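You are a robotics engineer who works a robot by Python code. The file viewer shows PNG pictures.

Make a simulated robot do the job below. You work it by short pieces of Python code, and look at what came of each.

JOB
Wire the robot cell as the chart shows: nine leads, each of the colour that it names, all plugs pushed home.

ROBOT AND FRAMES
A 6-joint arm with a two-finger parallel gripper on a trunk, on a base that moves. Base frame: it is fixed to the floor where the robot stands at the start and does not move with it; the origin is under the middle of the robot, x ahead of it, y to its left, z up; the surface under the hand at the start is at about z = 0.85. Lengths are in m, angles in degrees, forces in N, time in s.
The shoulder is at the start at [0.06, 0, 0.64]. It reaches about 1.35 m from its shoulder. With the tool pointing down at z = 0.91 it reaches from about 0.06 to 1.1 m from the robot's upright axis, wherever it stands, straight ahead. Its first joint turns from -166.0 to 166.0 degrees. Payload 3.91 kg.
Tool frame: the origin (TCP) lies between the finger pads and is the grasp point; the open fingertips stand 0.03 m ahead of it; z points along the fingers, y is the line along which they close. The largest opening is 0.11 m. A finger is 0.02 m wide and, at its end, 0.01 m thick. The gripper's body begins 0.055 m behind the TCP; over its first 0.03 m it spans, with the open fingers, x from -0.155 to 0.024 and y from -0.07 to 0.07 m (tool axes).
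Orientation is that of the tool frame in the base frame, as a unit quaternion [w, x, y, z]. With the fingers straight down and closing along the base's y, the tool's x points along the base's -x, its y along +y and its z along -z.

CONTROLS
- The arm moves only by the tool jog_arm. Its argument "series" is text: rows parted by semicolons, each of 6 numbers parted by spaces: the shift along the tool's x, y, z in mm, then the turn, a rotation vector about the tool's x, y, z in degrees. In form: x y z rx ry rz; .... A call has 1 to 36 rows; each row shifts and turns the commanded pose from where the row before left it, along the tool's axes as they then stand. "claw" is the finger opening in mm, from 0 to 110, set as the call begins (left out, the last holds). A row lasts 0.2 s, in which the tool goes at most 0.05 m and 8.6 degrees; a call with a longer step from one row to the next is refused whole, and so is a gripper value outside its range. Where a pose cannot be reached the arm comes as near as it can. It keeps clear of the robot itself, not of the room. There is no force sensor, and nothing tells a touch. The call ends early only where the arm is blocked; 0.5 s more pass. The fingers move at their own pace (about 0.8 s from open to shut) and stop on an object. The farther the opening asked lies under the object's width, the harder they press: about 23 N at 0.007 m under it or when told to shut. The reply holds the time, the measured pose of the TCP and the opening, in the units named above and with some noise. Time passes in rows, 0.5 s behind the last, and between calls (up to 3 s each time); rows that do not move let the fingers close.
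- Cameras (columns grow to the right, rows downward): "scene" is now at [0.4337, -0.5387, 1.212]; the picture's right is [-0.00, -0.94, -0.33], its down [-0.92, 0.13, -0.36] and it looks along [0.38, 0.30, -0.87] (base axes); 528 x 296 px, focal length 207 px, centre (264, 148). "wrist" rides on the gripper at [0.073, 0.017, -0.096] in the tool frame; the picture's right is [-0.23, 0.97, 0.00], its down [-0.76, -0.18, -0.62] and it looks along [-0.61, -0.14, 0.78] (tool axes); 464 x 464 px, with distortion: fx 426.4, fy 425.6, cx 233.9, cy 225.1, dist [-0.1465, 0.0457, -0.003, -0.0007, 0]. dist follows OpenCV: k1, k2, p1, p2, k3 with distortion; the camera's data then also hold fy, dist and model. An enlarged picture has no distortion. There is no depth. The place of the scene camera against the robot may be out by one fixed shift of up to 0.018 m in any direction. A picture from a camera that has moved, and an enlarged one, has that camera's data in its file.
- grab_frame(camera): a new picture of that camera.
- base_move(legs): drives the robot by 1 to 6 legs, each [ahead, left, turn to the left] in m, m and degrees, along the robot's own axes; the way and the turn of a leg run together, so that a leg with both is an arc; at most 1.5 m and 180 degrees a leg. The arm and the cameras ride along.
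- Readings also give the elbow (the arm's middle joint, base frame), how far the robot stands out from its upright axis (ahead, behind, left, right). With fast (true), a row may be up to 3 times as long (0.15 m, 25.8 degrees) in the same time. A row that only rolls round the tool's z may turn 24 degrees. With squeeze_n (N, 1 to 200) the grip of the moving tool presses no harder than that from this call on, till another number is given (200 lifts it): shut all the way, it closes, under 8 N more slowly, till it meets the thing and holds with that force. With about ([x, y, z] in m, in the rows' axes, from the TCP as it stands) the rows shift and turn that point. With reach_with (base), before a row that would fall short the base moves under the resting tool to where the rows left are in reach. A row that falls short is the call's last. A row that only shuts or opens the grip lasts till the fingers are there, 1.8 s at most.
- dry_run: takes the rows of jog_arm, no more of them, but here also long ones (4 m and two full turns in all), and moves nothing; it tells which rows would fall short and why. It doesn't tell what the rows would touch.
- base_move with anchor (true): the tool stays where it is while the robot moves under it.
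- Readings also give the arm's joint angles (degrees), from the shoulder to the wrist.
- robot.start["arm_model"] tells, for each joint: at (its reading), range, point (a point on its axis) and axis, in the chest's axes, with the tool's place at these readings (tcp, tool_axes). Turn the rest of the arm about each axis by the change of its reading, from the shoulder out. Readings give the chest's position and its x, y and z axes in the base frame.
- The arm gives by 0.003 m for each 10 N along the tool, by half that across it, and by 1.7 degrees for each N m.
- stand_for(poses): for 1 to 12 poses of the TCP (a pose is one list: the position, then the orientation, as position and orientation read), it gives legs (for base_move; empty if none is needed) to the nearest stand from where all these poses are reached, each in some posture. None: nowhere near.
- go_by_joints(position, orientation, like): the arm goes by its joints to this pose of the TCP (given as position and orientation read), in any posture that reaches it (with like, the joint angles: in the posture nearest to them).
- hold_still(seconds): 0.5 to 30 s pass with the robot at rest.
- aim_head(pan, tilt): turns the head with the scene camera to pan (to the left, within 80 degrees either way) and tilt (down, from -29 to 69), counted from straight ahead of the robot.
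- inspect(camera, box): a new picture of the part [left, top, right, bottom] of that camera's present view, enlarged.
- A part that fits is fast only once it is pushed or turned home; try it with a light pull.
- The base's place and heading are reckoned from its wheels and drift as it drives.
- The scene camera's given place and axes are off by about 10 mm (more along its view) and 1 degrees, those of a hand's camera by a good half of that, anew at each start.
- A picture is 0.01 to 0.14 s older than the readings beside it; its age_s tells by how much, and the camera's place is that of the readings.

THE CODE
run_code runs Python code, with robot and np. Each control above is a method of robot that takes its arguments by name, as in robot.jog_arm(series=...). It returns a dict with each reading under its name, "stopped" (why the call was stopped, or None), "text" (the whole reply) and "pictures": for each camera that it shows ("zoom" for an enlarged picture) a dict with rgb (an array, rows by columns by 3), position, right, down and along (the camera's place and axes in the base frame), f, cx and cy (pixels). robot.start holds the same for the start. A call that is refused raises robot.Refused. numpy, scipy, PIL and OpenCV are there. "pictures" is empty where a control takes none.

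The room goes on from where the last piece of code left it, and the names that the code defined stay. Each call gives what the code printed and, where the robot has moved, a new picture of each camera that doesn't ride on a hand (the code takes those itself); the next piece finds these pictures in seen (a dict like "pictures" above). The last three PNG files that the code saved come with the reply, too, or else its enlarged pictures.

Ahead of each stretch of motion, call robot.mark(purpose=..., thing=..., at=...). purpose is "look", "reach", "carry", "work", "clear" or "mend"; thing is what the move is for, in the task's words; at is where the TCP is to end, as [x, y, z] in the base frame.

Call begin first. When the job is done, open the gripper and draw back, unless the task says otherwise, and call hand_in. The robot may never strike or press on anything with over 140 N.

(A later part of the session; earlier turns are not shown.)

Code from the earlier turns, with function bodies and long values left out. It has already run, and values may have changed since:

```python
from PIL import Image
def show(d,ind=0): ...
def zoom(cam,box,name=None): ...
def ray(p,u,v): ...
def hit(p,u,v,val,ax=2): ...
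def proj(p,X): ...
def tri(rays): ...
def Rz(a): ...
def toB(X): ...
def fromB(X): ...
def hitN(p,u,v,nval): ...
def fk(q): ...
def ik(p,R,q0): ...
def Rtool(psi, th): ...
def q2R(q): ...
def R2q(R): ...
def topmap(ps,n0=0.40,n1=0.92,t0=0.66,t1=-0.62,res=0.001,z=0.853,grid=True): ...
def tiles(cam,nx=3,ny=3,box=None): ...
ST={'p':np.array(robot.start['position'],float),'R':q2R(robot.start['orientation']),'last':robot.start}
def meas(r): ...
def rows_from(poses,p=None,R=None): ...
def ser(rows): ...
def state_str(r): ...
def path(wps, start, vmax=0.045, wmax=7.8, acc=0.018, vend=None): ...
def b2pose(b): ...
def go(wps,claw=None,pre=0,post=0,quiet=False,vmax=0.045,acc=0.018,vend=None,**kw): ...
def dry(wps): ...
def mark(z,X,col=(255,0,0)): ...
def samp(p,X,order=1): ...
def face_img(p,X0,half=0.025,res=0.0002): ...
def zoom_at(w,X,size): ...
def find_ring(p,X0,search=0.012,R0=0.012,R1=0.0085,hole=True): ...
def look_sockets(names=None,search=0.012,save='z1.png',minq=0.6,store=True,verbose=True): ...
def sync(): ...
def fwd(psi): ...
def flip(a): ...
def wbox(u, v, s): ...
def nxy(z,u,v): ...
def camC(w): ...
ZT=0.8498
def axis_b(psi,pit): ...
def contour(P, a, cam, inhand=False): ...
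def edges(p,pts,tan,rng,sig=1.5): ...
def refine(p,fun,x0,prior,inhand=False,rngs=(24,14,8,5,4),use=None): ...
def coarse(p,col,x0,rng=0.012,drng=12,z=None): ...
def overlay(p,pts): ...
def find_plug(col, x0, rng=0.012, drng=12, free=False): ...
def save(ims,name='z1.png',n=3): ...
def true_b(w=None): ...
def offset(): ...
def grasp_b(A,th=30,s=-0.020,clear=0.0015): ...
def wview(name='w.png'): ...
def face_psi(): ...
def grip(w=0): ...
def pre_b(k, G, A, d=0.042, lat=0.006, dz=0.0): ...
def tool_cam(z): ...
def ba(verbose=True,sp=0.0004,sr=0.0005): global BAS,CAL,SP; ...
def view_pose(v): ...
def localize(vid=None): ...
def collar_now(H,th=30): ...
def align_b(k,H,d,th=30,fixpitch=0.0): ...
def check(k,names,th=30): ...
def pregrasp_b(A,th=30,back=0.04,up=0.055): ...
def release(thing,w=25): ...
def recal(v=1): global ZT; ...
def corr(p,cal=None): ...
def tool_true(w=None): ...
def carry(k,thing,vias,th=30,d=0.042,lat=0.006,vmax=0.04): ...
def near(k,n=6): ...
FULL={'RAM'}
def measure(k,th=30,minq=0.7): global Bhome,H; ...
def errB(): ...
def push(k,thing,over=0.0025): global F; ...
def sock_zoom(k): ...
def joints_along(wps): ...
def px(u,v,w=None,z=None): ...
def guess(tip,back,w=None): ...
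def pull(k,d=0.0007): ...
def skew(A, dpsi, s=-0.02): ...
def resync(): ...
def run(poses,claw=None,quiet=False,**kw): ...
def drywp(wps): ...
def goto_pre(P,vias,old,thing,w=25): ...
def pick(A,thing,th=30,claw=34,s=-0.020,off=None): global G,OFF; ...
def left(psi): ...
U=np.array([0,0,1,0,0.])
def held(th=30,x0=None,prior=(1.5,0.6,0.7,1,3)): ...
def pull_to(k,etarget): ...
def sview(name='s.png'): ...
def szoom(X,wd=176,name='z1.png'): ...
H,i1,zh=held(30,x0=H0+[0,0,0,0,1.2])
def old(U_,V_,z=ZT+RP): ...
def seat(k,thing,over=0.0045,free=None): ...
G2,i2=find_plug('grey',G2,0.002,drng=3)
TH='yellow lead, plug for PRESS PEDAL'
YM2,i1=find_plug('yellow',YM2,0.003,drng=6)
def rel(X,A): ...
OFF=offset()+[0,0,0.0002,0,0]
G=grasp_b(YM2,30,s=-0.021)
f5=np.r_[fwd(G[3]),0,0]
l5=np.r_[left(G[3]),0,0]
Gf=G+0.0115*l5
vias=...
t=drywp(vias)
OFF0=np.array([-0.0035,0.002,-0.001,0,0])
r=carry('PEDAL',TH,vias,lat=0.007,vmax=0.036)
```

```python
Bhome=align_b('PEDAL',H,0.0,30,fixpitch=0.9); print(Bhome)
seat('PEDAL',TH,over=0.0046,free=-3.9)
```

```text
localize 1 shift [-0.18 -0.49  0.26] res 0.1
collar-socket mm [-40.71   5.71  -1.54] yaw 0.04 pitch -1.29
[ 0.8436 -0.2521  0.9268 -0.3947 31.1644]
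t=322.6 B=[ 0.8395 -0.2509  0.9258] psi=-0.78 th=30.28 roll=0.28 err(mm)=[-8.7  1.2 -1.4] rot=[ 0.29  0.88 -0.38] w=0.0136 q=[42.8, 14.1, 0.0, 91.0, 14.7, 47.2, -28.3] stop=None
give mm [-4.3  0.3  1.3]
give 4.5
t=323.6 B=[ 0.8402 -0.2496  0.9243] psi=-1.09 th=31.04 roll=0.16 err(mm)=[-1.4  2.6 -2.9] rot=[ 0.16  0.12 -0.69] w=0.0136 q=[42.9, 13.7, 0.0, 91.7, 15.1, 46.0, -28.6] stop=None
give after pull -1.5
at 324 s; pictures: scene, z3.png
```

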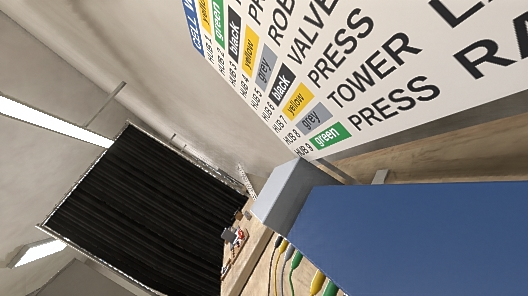

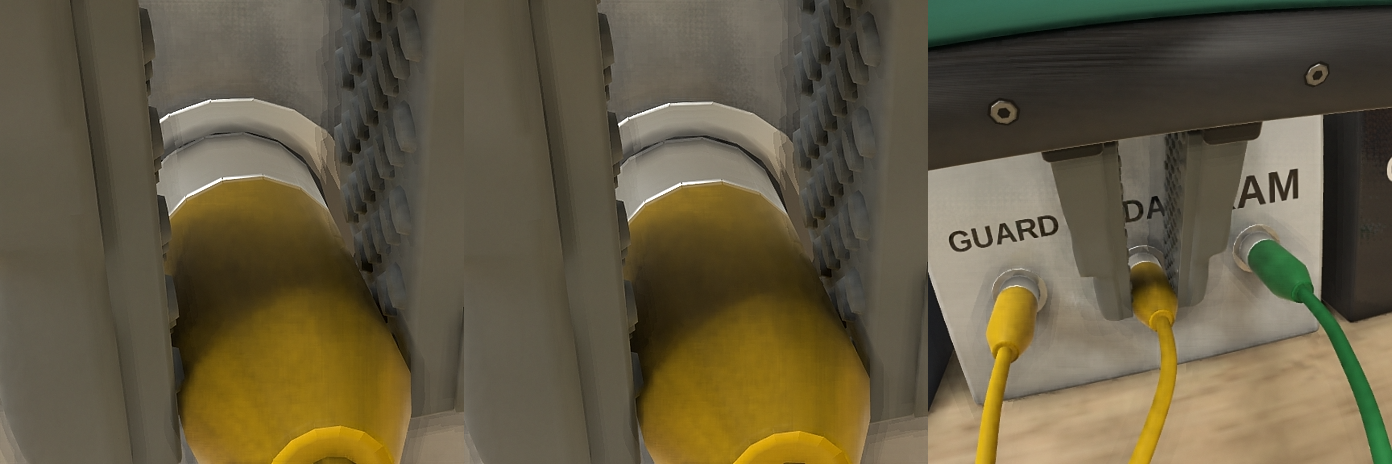

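```python
FULL.add('PEDAL')
TH='grey lead, plug for HUB 8'
for d in (0,-8,-14):
    P=pregrasp_b(skew(G2,d),back=0.036,up=0.055)
    wp=[ST['b']+[-0.014,0,0.03,0,0],[0.72,-0.33,0.985,42,30],P-OFF0,grasp_b(skew(G2,d))]; joints_along(wp); print(d,drywp(wp)[:200])
```

```text
rows 20 qmin [  43.   11.    0.   81.   14.   47. -153.] qmax [ 63.  19.   0.  93.  30. 105. -29.] max step [ 3.  2.  0.  6.  4.  5. 11.]
0 every row is in reach
rows 18 qmin [  43.   11.    0.   83.   15.   47. -146.] qmax [ 65.  18.   0.  94.  30. 103. -29.] max step [ 3.  2.  0.  5.  5.  5. 11.]
-8 every row is in reach
rows 18 qmin [  43.   11.    0.   84.   15.   47. -142.] qmax [ 66.  17.   0.  95.  30. 101. -29.] max step [ 3.  1.  0.  5.  4.  5. 11.]
-14 every row is in reach
at 324 s; pictures: scene
```

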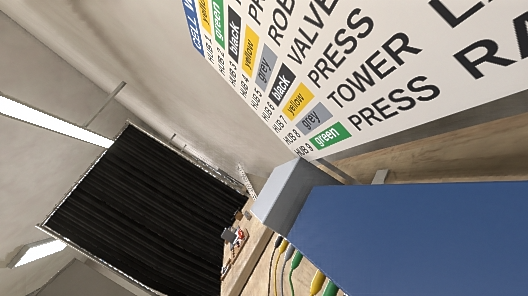

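```python
w=goto_pre(pregrasp_b(skew(G2,-4),back=0.036,up=0.055),[[0.72,-0.33,0.985,42,30]],'yellow lead, plug in PRESS PEDAL',TH)
G2,i1=find_plug('grey',G2,0.008); save([i1])
```

```text
rows 17 qmin [  43.   11.    0.   84.   15.   47. -149.] qmax [ 64.  18.   0.  91.  30. 103. -29.] max step [ 3.  2.  0.  1.  5.  5. 11.]
every row is in reach
t=328.5 B=[ 0.5842 -0.4045  0.9374] psi=105.02 th=30.38 roll=-0.06 err(mm)=[-5.5  3.8 -2. ] rot=[ 0.38  0.05 -0.62] w=0.0244 q=[64.5, 16.9, 0.0, 85.8, 15.8, 103.2, -148.6] stop=None
grey collar [ 568.29 -346.22  109.68    0.      0.  ] coarse 0.86 fit 0.78 {0: 1.0, 1: 0.1, 2: 0.8, 3: 0.5, 4: 0.9, 5: 0.9, 6: 3.0}
at 328 s; pictures: scene, w.png, z1.png
```

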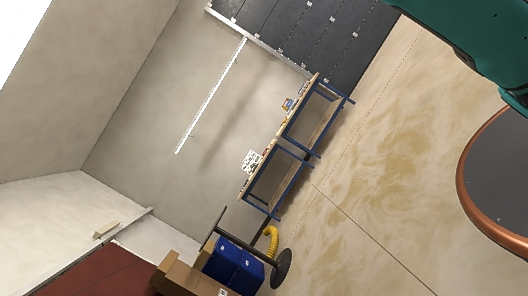

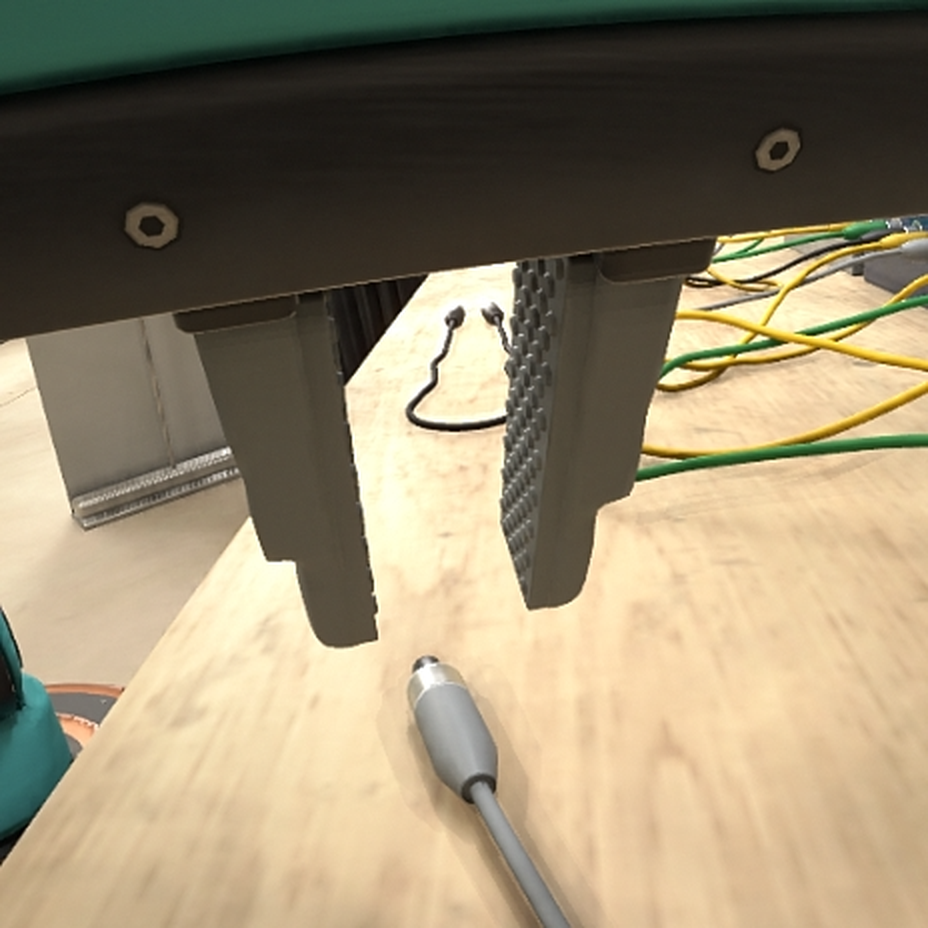

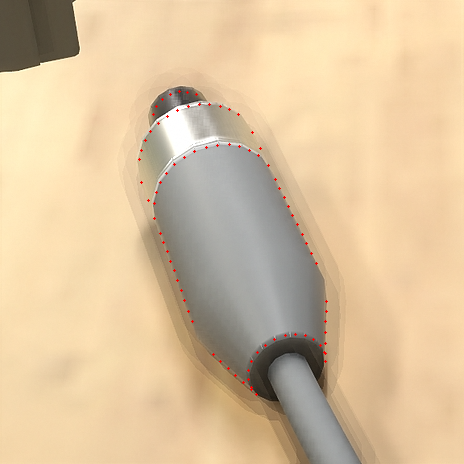

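```python
e=pick(G2,TH,s=-0.021)
assert np.abs(e[:3]).max()<0.0035
r=grip(0)
assert 0.0125<r['grip_width']<0.0148
vias=[ST['b']+[0.003,0.006,0.03,-4,0],[0.655,-0.27,0.98,62,30],[0.74,-0.135,0.985,18,30],[0.782,-0.083,0.955,3,30]]
t=drywp(vias); print(t); assert 'every row' in t
OFF0=np.array([-0.003,0.002,0.0,0,0])
r=carry('H8',TH,vias,lat=0.006)
measure('H8')
```

```text
off [-0.005   0.0041 -0.0007 -0.4659  0.2903] true-goal [-0.74 -0.47 -0.09  0.07  0.07] None
t=330.6 B=[ 0.5789 -0.3748  0.8825] psi=109.77 th=30.23 roll=0.42 err(mm)=[-4.7  4.4 -1.6] rot=[ 0.35  0.57 -0.37] w=0.0138 q=[62.6, 16.1, 0.0, 92.8, 13.9, 97.9, -152.6] stop=None
every row is in reach
t=335.0 B=[ 0.8018 -0.0784  0.9239] psi=-0.73 th=29.56 roll=0.37 err(mm)=[-2.1  1.8 -1. ] rot=[ 0.37  0.44 -0.38] w=0.0138 q=[29.8, 6.3, 0.0, 100.9, 6.4, 43.5, -11.6] stop=None
H8 [ 0.22 -0.12] 10.38 7.7 0.82 dep 0.204
H6 [ 0.07 -0.17] 10.36 7.7 1.01 dep 0.195
held candidates [(np.float64(17.5), [34.0, -0.4, -26.1, -0.4, 1.5]), (np.float64(16.6), [33.8, -1.0, -25.4, -1.4, 2.3]), (np.float64(16.6), [33.8, -1.0, -25.4, -1.3, 2.3]), (np.float64(15.8), [34.3, -0.2, -25.7, -0.0, 2.3])]
held [ 34.04  -0.41 -26.1   -0.39   1.49]
localize 2 shift [-0.32 -0.17  0.27] res 0.4
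collar-socket mm [-37.5    5.56  -1.74] yaw -0.49 pitch -0.15
at 335 s; pictures: scene, z2.png, z1.png
```

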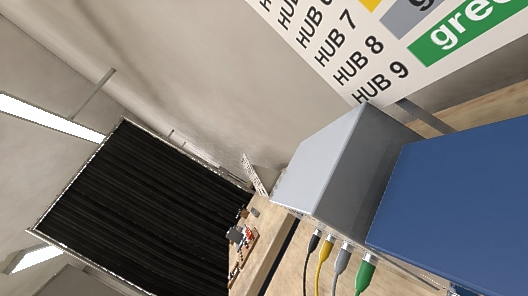

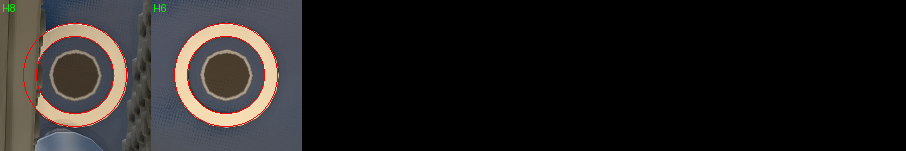

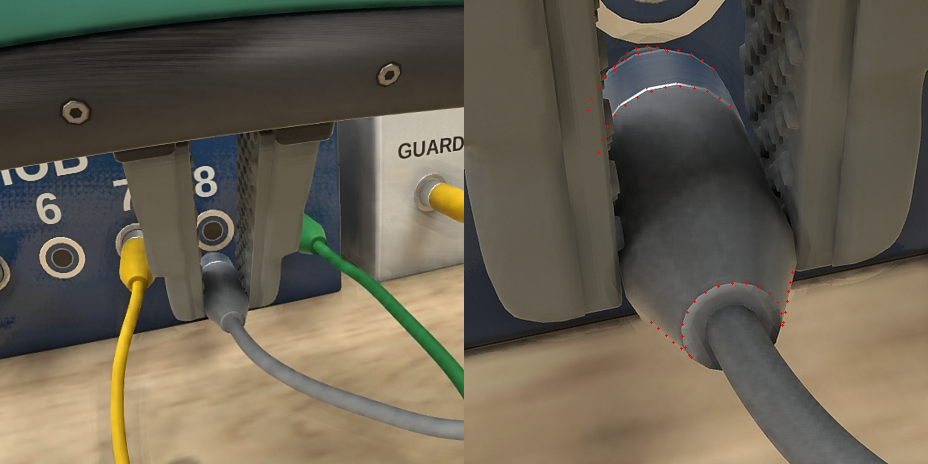

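```python
seat('H8',TH,over=0.0048,free=-2.6)
```

```text
t=337.1 B=[ 0.8408 -0.0831  0.9272] psi=-0.13 th=29.29 roll=0.28 err(mm)=[-5.4  3.2  0.1] rot=[ 0.28  0.71 -0.26] w=0.0138 q=[29.9, 10.2, 0.0, 95.9, 6.4, 45.0, -12.0] stop=None
give mm [-3.3  1.4  1.2]
t=337.7 B=[ 0.841  -0.0831  0.9274] psi=-0.01 th=29.05 roll=0.21 err(mm)=[-6.8  3.2  0.3] rot=[ 0.21  0.95 -0.15] w=0.0138 q=[29.8, 10.3, 0.0, 95.7, 6.3, 45.4, -11.9] stop=None
give 4.2
t=338.9 B=[ 0.8406 -0.0831  0.9268] psi=-0.17 th=29.92 roll=0.29 err(mm)=[-0.9  3.2 -0.3] rot=[ 0.29  0.09 -0.31] w=0.0138 q=[29.9, 9.9, 0.0, 96.3, 6.6, 44.2, -12.1] stop=None
give after pull -1.0
at 339 s; pictures: scene, z3.png
```

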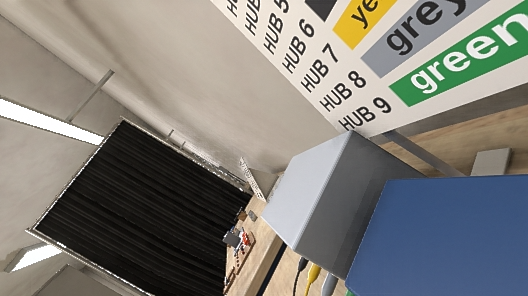

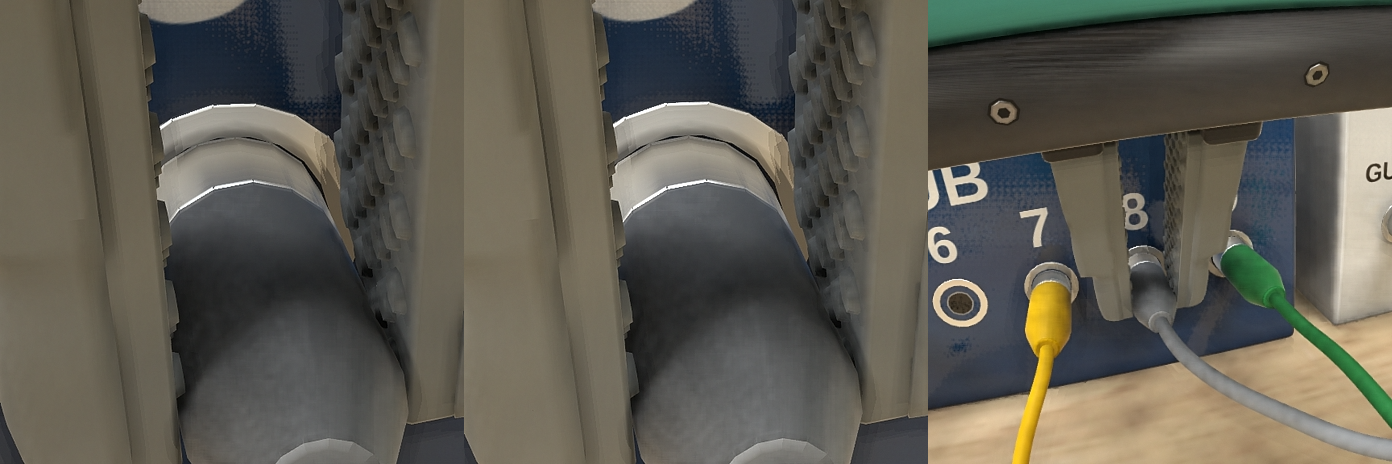

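```python
FULL.add('H8'); OFF0=np.array([-0.002,0.0025,0.0005,0,0])
TH='black lead, plug for HUB 6'
BD2=np.array([0.5345,0.164,91.])
w=goto_pre(pregrasp_b(BD2,back=0.04,up=0.056),[[0.70,-0.02,0.98,42,30]],'grey lead, plug in HUB 8',TH,w=23)
```

```text
rows 15 qmin [  25.  -10.    0.   95.    6.   45. -103.] qmax [ 32.  10.   0. 117.  31.  78. -13.] max step [ 2.  3.  0.  2.  5.  3. 10.]
every row is in reach
t=343.5 B=[0.5371 0.0966 0.9403] psi=90.65 th=30.11 roll=0.25 err(mm)=[-0.7  4.8  1.4] rot=[ 0.1   0.25 -0.35] w=0.0228 q=[24.4, -10.0, 0.0, 116.7, 30.9, 77.7, -102.0] stop=None
at 344 s; pictures: scene, w.png
```

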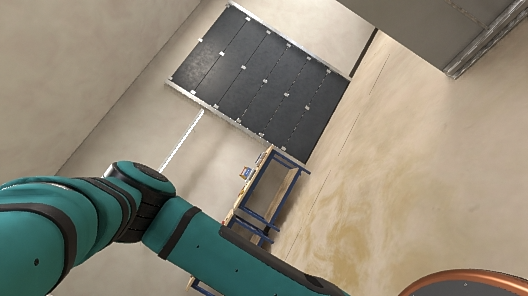

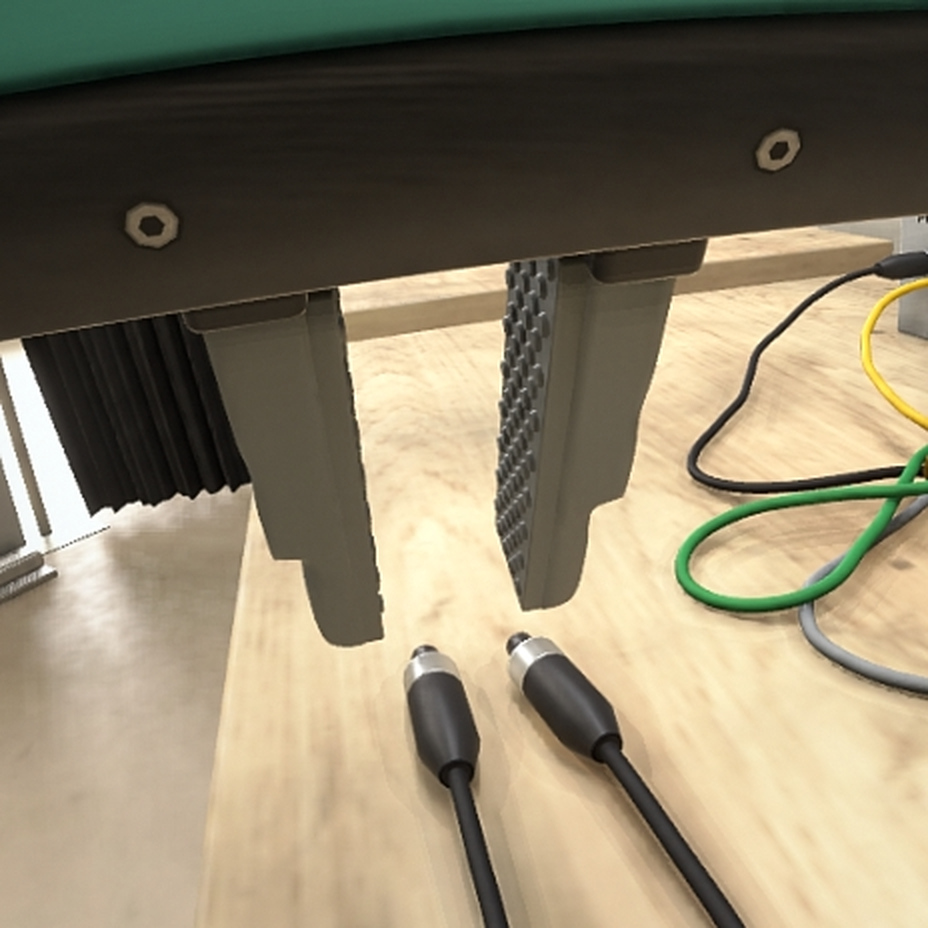

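```python
BD2=guess((423,647),(457,773)); BD2,i1=find_plug('black',BD2,0.003,drng=6)
BD1=guess((513,636),(607,747)); BD1,i2=find_plug('black',BD1,0.003,drng=6); save([i1,i2],'z3.png')
print(rel(np.r_[BD1[:2],0]-0.008*fwd(BD1[2]),BD2),rel(np.r_[BD1[:2],0]-0.025*fwd(BD1[2]),BD2))
A=BD2.copy(); A[:2]+=0.0012*left(A[2])[:2]
e=pick(A,TH,claw=None,s=-0.0215)
assert np.abs(e[:3]).max()<0.003
r=grip(0)
assert 0.0125<r['grip_width']<0.0148
vias=[ST['b']+[0.003,-0.004,0.032,-3,0],[0.63,0.075,0.975,55,30],[0.735,0.01,0.985,16,30],[0.783,-0.004,0.955,2,30]]
t=drywp(vias); print(t); assert 'every row' in t
r=carry('H6',TH,vias,lat=0.006)
measure('H6')
```

```text
guess [0.534  0.1658] 90.3 len 0.0539
black collar [533.95 165.85  90.25   0.     0.  ] coarse 0.93 fit 0.84 {0: 1.0, 1: 0.0, 2: 0.5, 3: 0.4, 4: 0.1, 5: 1.0, 6: 2.1}
guess [0.5614 0.163 ] 100.1 len 0.0535
black collar [561.05 163.04 100.6    0.     0.  ] coarse 0.96 fit 0.87 {0: 0.5, 1: 0.3, 2: 0.4, 3: 0.5, 4: 0.5, 5: 1.0, 6: 1.5}
[-10.8 -28.5] [-27.5 -31.6]
off [-0.0018  0.0049  0.002  -0.2941  0.1912] true-goal [ 0.37  0.57  0.13 -0.08  0.13] None
t=346.1 B=[0.5327 0.1347 0.8837] psi=90.14 th=30.22 roll=0.31 err(mm)=[-2.   5.   2.3] rot=[ 0.4   0.32 -0.4 ] w=0.0136 q=[19.8, -9.0, 0.0, 121.8, 32.4, 69.9, -100.9] stop=None
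every row is in reach
t=350.1 B=[ 0.8007 -0.0059  0.9244] psi=-0.59 th=29.66 roll=0.47 err(mm)=[-2.7  2.7 -0. ] rot=[ 0.47  0.34 -0.24] w=0.0136 q=[23.5, 5.6, 0.0, 101.9, 2.0, 42.7, -2.9] stop=None
H6 [0.2  0.09] 10.37 7.68 0.83 dep 0.205
held candidates [(np.float64(17.5), [29.2, 0.6, -24.5, 1.2, 0.3]), (np.float64(17.4), [29.5, 0.5, -24.6, 1.2, 0.4]), (np.float64(17.3), [29.7, 0.6, -24.6, 1.3, 0.9]), (np.float64(17.3), [30.5, 0.5, -24.9, 1.3, 1.3])]
held [ 29.88   0.53 -24.69   1.23   0.72]
localize 1 shift [-0.14 -0.18 -0.04] res 0.0
collar-socket mm [-42.26   6.6   -0.46] yaw 0.4 pitch -0.74
at 350 s; pictures: scene, z3.png, z2.png, z1.png
```

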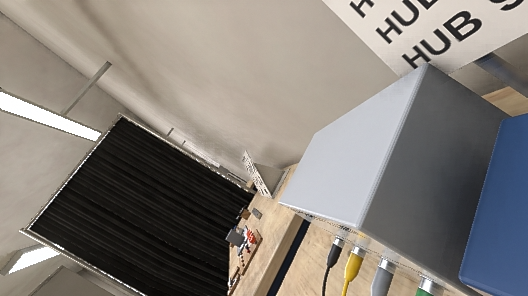

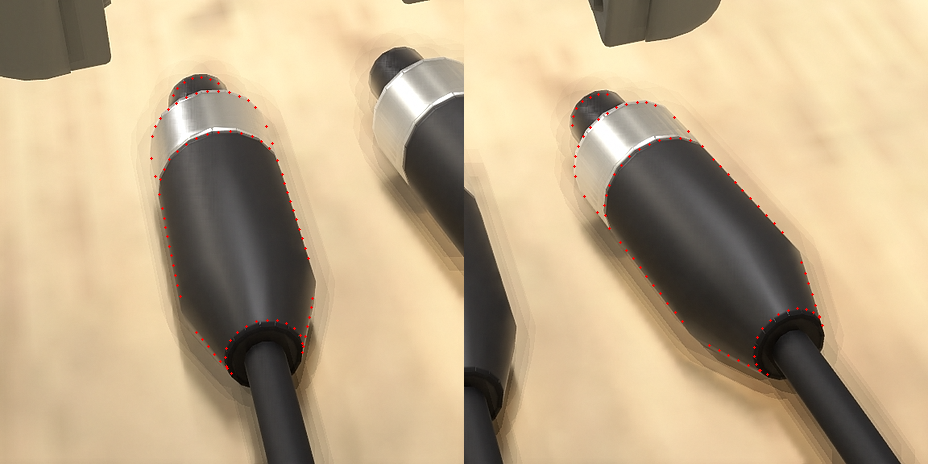

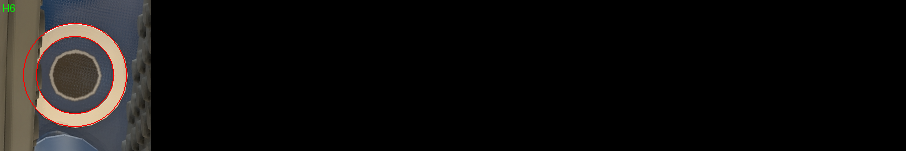

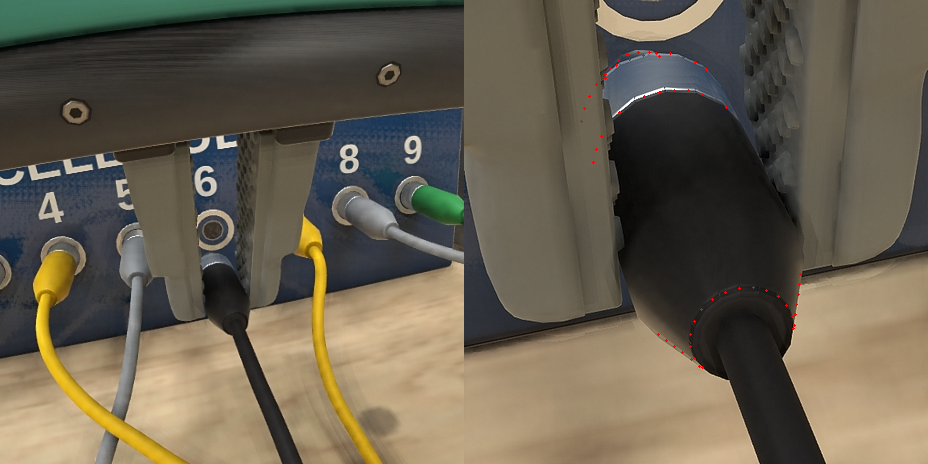

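```python
Bhome=align_b('H6',H,0.0,30,fixpitch=0.6)
seat('H6',TH,over=0.0046,free=-2.5)
```

```text
localize 1 shift [-0.14 -0.18 -0.04] res 0.0
collar-socket mm [-42.26   6.6   -0.46] yaw 0.4 pitch -0.74
t=352.2 B=[ 0.8433 -0.0124  0.9264] psi=-0.92 th=29.53 roll=0.54 err(mm)=[-6.8  2.9  1.3] rot=[ 0.55  0.91 -0.16] w=0.0136 q=[23.8, 9.8, 0.0, 96.6, 1.8, 44.1, -2.7] stop=None
give mm [-4.1  0.2  1.4]
give 4.2
t=353.1 B=[ 0.843  -0.0123  0.926 ] psi=-0.87 th=30.04 roll=0.38 err(mm)=[-0.7  2.9  0.9] rot=[ 0.39  0.4  -0.11] w=0.0135 q=[23.9, 9.4, 0.0, 97.1, 2.1, 43.2, -3.0] stop=None
give after pull -0.5
at 353 s; pictures: scene, z3.png
```

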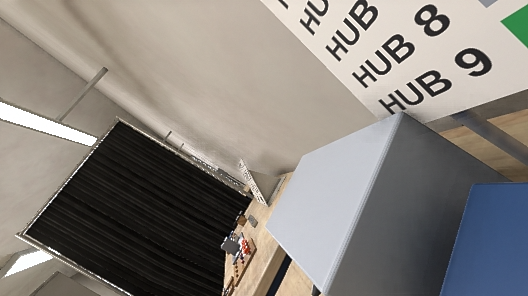

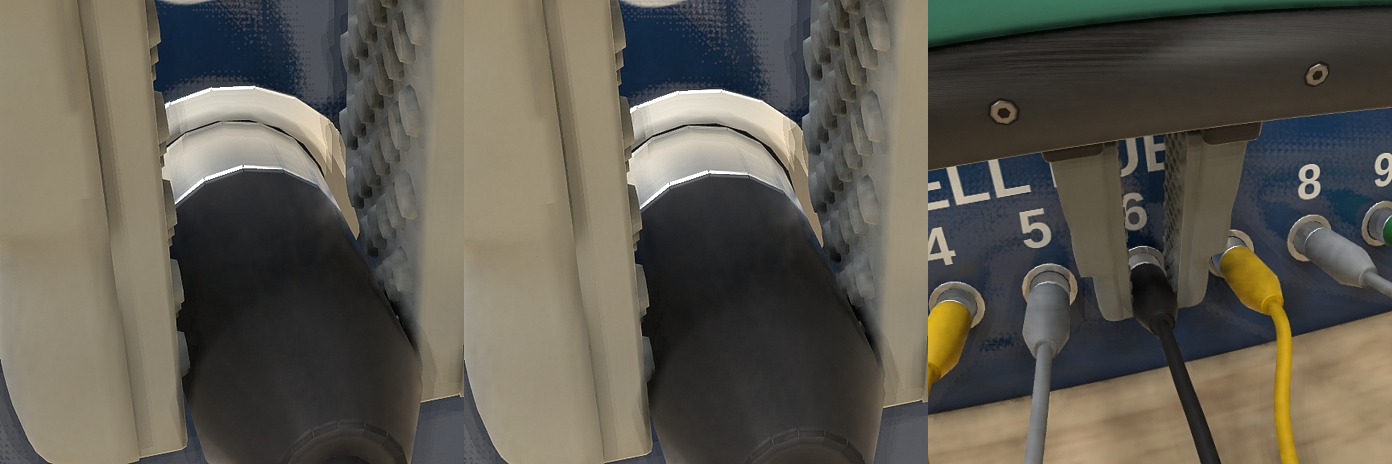

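```python
FULL.add('H6')
TH='black lead, plug for VALVE COIL'
w=goto_pre(pregrasp_b(BD1,th=32,back=0.045,up=0.06),[[0.72,0.03,0.98,44,31]],'black lead, plug in HUB 6',TH,w=23)
```

```text
rows 17 qmin [  24.   -4.    0.   96.    2.   44. -112.] qmax [ 28.   9.   0. 111.  33.  83.  -3.] max step [ 1.  3.  0.  2.  5.  3. 11.]
every row is in reach
t=357.9 B=[0.5767 0.0911 0.9437] psi=100.29 th=32.31 roll=0.06 err(mm)=[-0.2  4.6  1.1] rot=[ 0.29  0.12 -0.31] w=0.0226 q=[25.1, -4.3, 0.0, 111.3, 31.5, 83.0, -111.1] stop=None
at 358 s; pictures: scene, w.png
```

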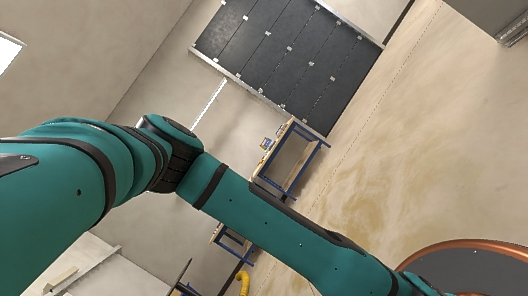

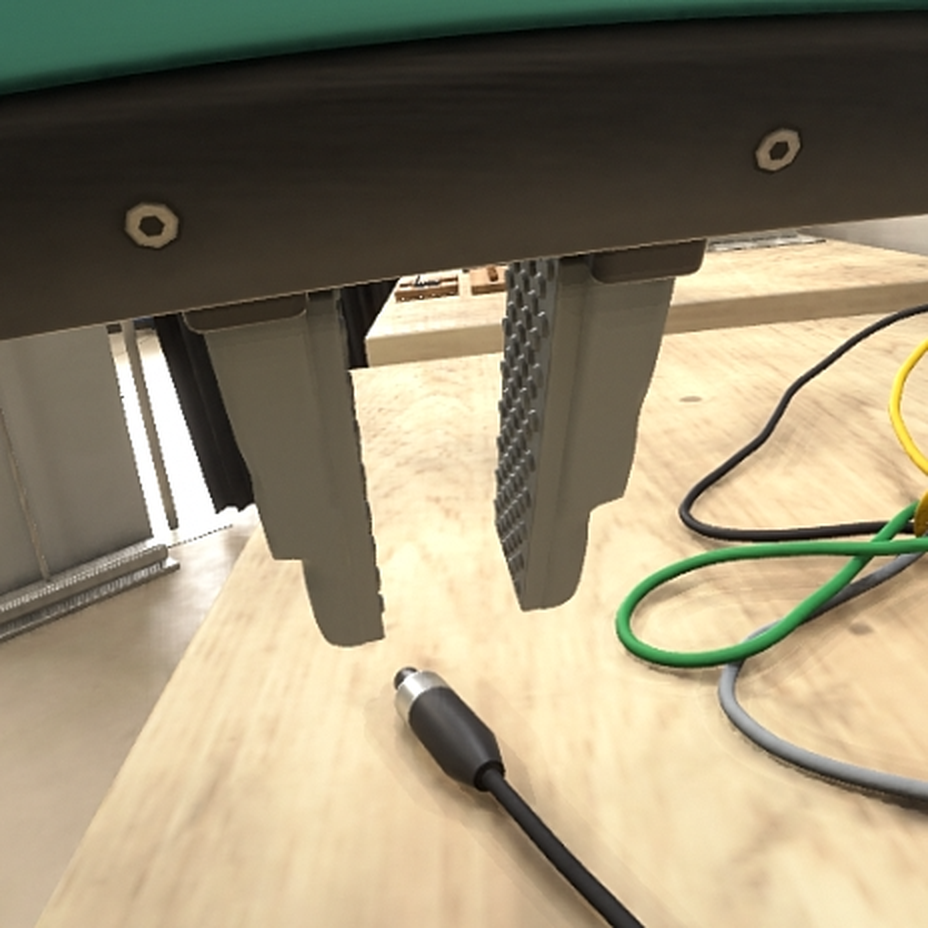

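```python
BD1=guess((402,672),(489,777)); BD1,i2=find_plug('black',BD1,0.003,drng=6); save([i2],'z3.png')
e=pick(BD1,TH,th=32,s=-0.0215)
assert np.abs(e[:3]).max()<0.0035
r=grip(0)
assert 0.0125<r['grip_width']<0.0148
vias=[ST['b']+[0.0,-0.004,0.035,-4,0],[0.59,0.03,1.01,85,32],[0.655,-0.16,1.04,42,32],[0.74,-0.325,1.0,10,32],[0.782,-0.37,0.952,1,32]]
t=drywp(vias); print(t); assert 'every row' in t
OFF0=np.array([-0.0042,0.002,-0.0022,0,0])
r=carry('COIL',TH,vias,th=32,lat=0.007,vmax=0.036)
measure('COIL',th=32)
```

```text
guess [0.5598 0.1613] 115.2 len 0.0533
black collar [559.33 161.51 115.89  -0.     0.  ] coarse 0.89 fit 0.86 {0: 0.8, 1: 0.1, 2: 0.4, 3: 0.5, 4: 0.5, 5: 0.5, 6: 1.6}
off [-0.0003  0.0048  0.0009 -0.306   0.3211] true-goal [-0.81 -0.32  1.41 -0.24  0.3 ] None
t=360.3 B=[0.5728 0.1325 0.8847] psi=115.55 th=31.96 roll=0.30 err(mm)=[-0.7  4.3  2.4] rot=[ 0.12  0.39 -0.65] w=0.014 q=[19.6, -0.6, 0.0, 113.7, 28.9, 82.4, -122.2] stop=None
every row is in reach
t=365.4 B=[ 0.7955 -0.3729  0.9245] psi=-0.84 th=31.85 roll=0.36 err(mm)=[-7.3  3.5 -2.3] rot=[ 0.36  0.14 -0.49] w=0.014 q=[53.1, 15.3, 0.0, 89.7, 21.6, 49.0, -41.7] stop=None
COIL [ 1.22 -0.36] 10.42 7.76 0.82 dep 0.208
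held candidates [(np.float64(17.2), [34.9, 0.5, -27.2, 1.8, 1.4]), (np.float64(17.1), [34.0, 0.5, -27.0, 1.6, 0.8]), (np.float64(17.1), [34.1, 0.5, -27.0, 1.6, 0.9]), (np.float64(14.4), [50.5, -2.3, -37.8, 0.6, 2.0])]
held [ 34.11   0.51 -26.99   1.63   0.88]
localize 1 shift [ 0.56 -1.28  0.14] res 0.2
collar-socket mm [-40.05   7.    -2.67] yaw 0.37 pitch -0.49
at 366 s; pictures: scene, z3.png, z2.png, z1.png
```

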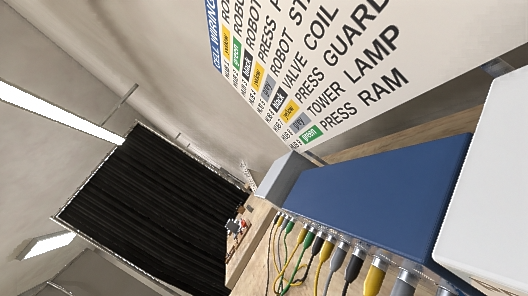

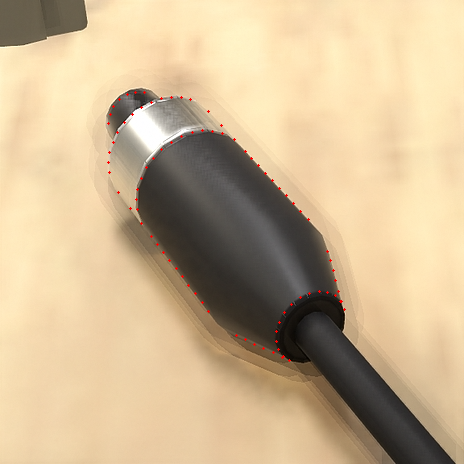

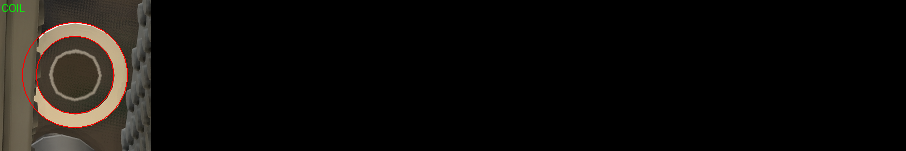

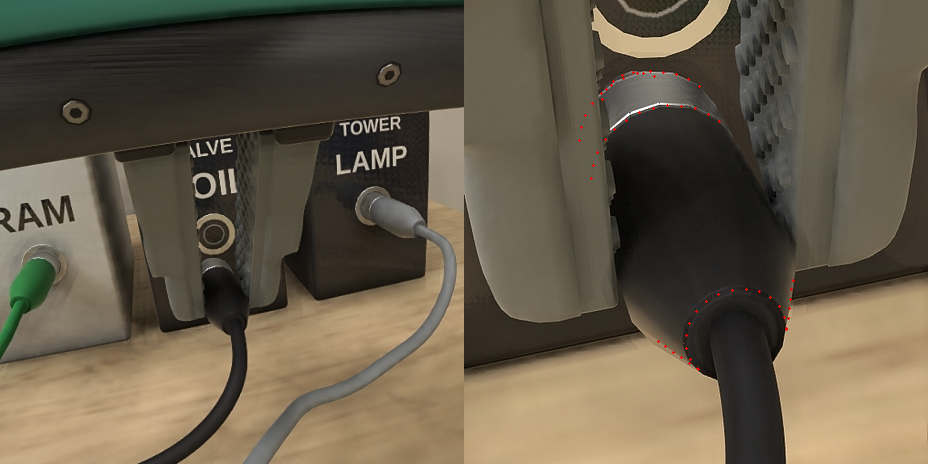

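```python
seat('COIL',TH,over=0.0048,free=-5.5)
```

```text
t=367.7 B=[ 0.8377 -0.3815  0.9284] psi=-1.28 th=30.90 roll=0.30 err(mm)=[-9.9  1.9 -1.5] rot=[ 0.32  1.09 -0.56] w=0.014 q=[51.7, 19.3, 0.0, 83.5, 19.4, 51.4, -38.3] stop=None
give mm [-2.6 -1.6  0.8]
give 4.6
t=368.5 B=[ 0.8374 -0.3812  0.9285] psi=-1.17 th=31.73 roll=0.43 err(mm)=[-3.4  2.2 -1.4] rot=[ 0.44  0.27 -0.45] w=0.014 q=[51.9, 19.0, 0.0, 84.2, 20.1, 50.3, -38.8] stop=None
give after pull -0.9
at 369 s; pictures: scene, z3.png
```

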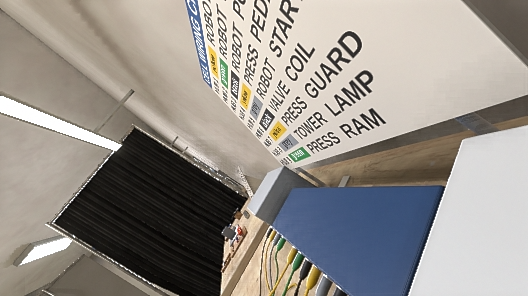

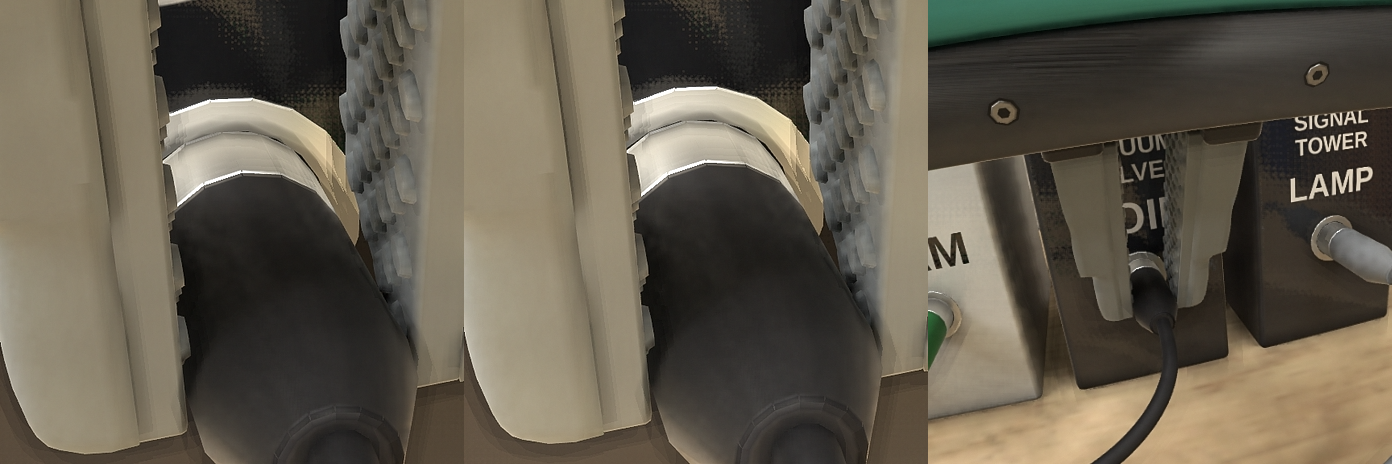

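```python
FULL.add('COIL')
up=ST['b']+[-0.014,0,0.030,0,0]
wps=[up,[0.76,-0.35,1.02,0,32],[0.66,-0.15,1.12,0,32],[0.62,-0.03,1.14,0,32]]
print(drywp(wps))
```

```text
every row is in reach
at 369 s; pictures: scene
```

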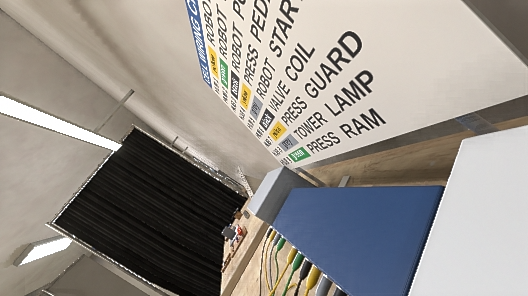

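```python
S=robot.grab_frame(camera='scene')['pictures']['scene']
print('cam-TCP',toB(np.array(S['position']))-toB(meas(ST['last'])[0]))
up=release('black lead, plug in VALVE COIL')
wps=[up,[0.76,-0.35,1.02,0,32],[0.67,-0.17,1.10,0,32],[0.64,-0.03,1.12,0,32]]
robot.mark(purpose='clear',thing='wired robot cell',at=list(fromB(np.array(wps[-1][:3]))))
r=go(wps)
wview()
```

```text
cam-TCP [0.0561 0.1131 0.1619]
t=372.5 B=[ 0.6369 -0.0251  1.1214] psi=-0.39 th=31.85 roll=0.23 err(mm)=[-3.1  4.9  1.4] rot=[ 0.23  0.15 -0.39] w=0.0243 q=[26.8, -11.4, 0.0, 99.2, 3.5, 60.5, -6.1] stop=None
at 372 s; pictures: scene, w.png
```

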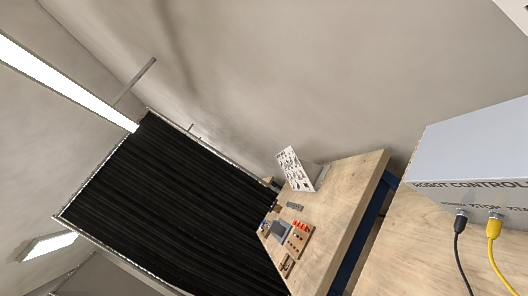

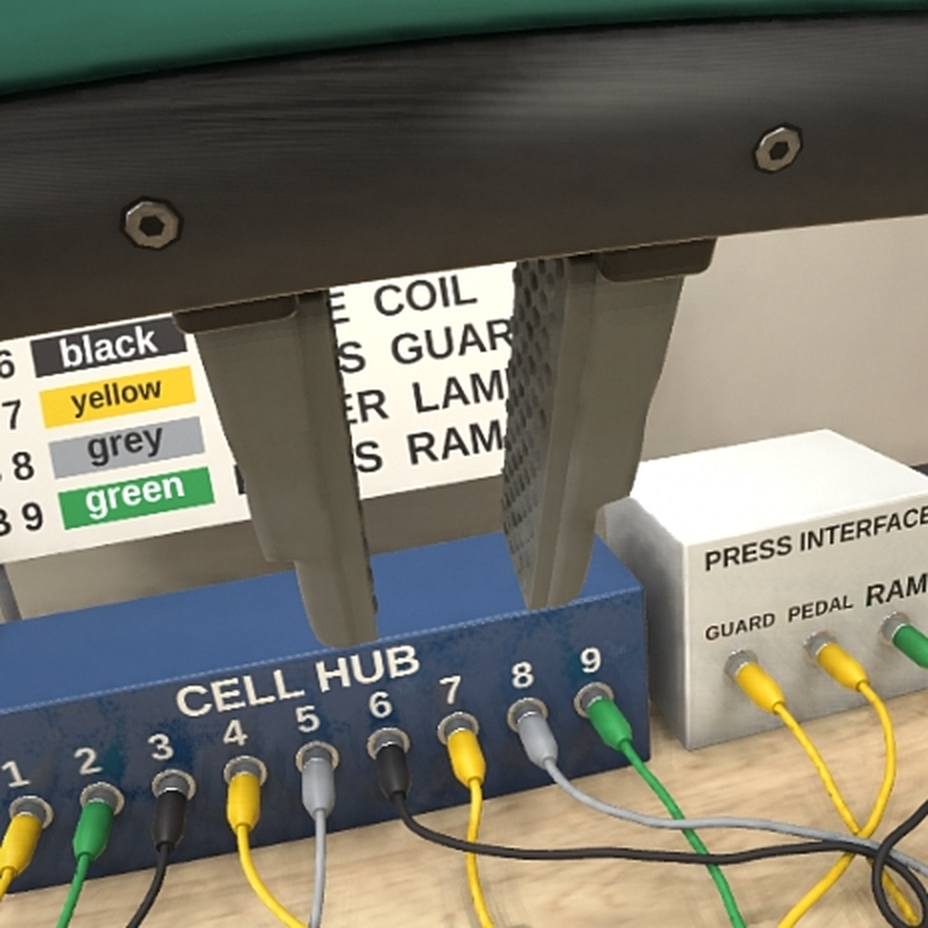

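```python
robot.mark(purpose='look',thing='wired robot cell',at=list(meas(ST['last'])[0]))
r=robot.aim_head(pan=0,tilt=25); ST['last']=r; print(r['stopped'])
S=sview(); print(toB(np.array(S['position'])),toB(np.array(S['along'])),toB(np.array(S['right'])))
```

```text
None
[ 0.6805 -0.0265  1.1571] [ 0.116   0.0042 -0.9932] [-0.0077 -1.     -0.0052]
at 374 s; pictures: scene, s.png
```

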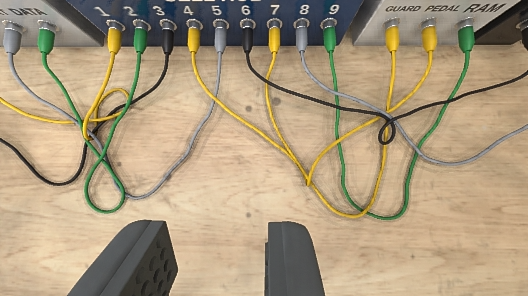

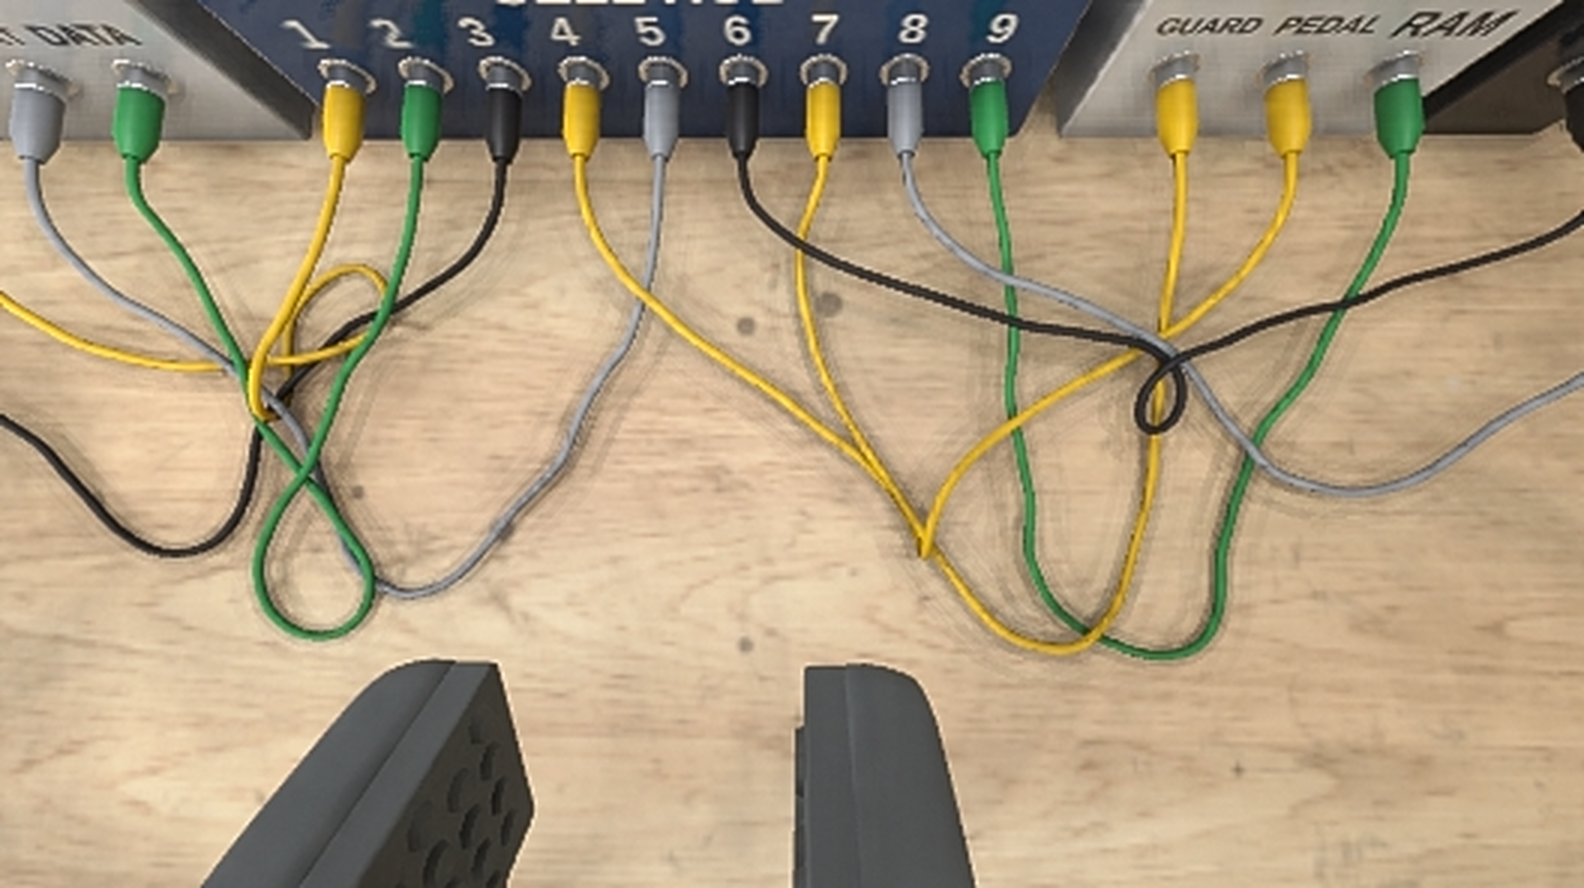

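```python
z=zoom('scene',[250,115,338,200]); Image.fromarray(z['rgb']).resize((1100,1062),Image.LANCZOS).save('a.png')
ims=[]
for x0 in (0,88,176,264,352,440):
    z=zoom('scene',[x0,10,x0+88,60]); ims.append(np.array(Image.fromarray(z['rgb']).resize((528,300),Image.LANCZOS)))
Image.fromarray(np.vstack([np.hstack(ims[:3]),np.hstack(ims[3:])])).save('b.png')
z=zoom('scene',[345,85,433,160]); Image.fromarray(z['rgb']).resize((1100,938),Image.LANCZOS).save('c.png')
```

```text
at 374 s; pictures: a.png, b.png, c.png
```

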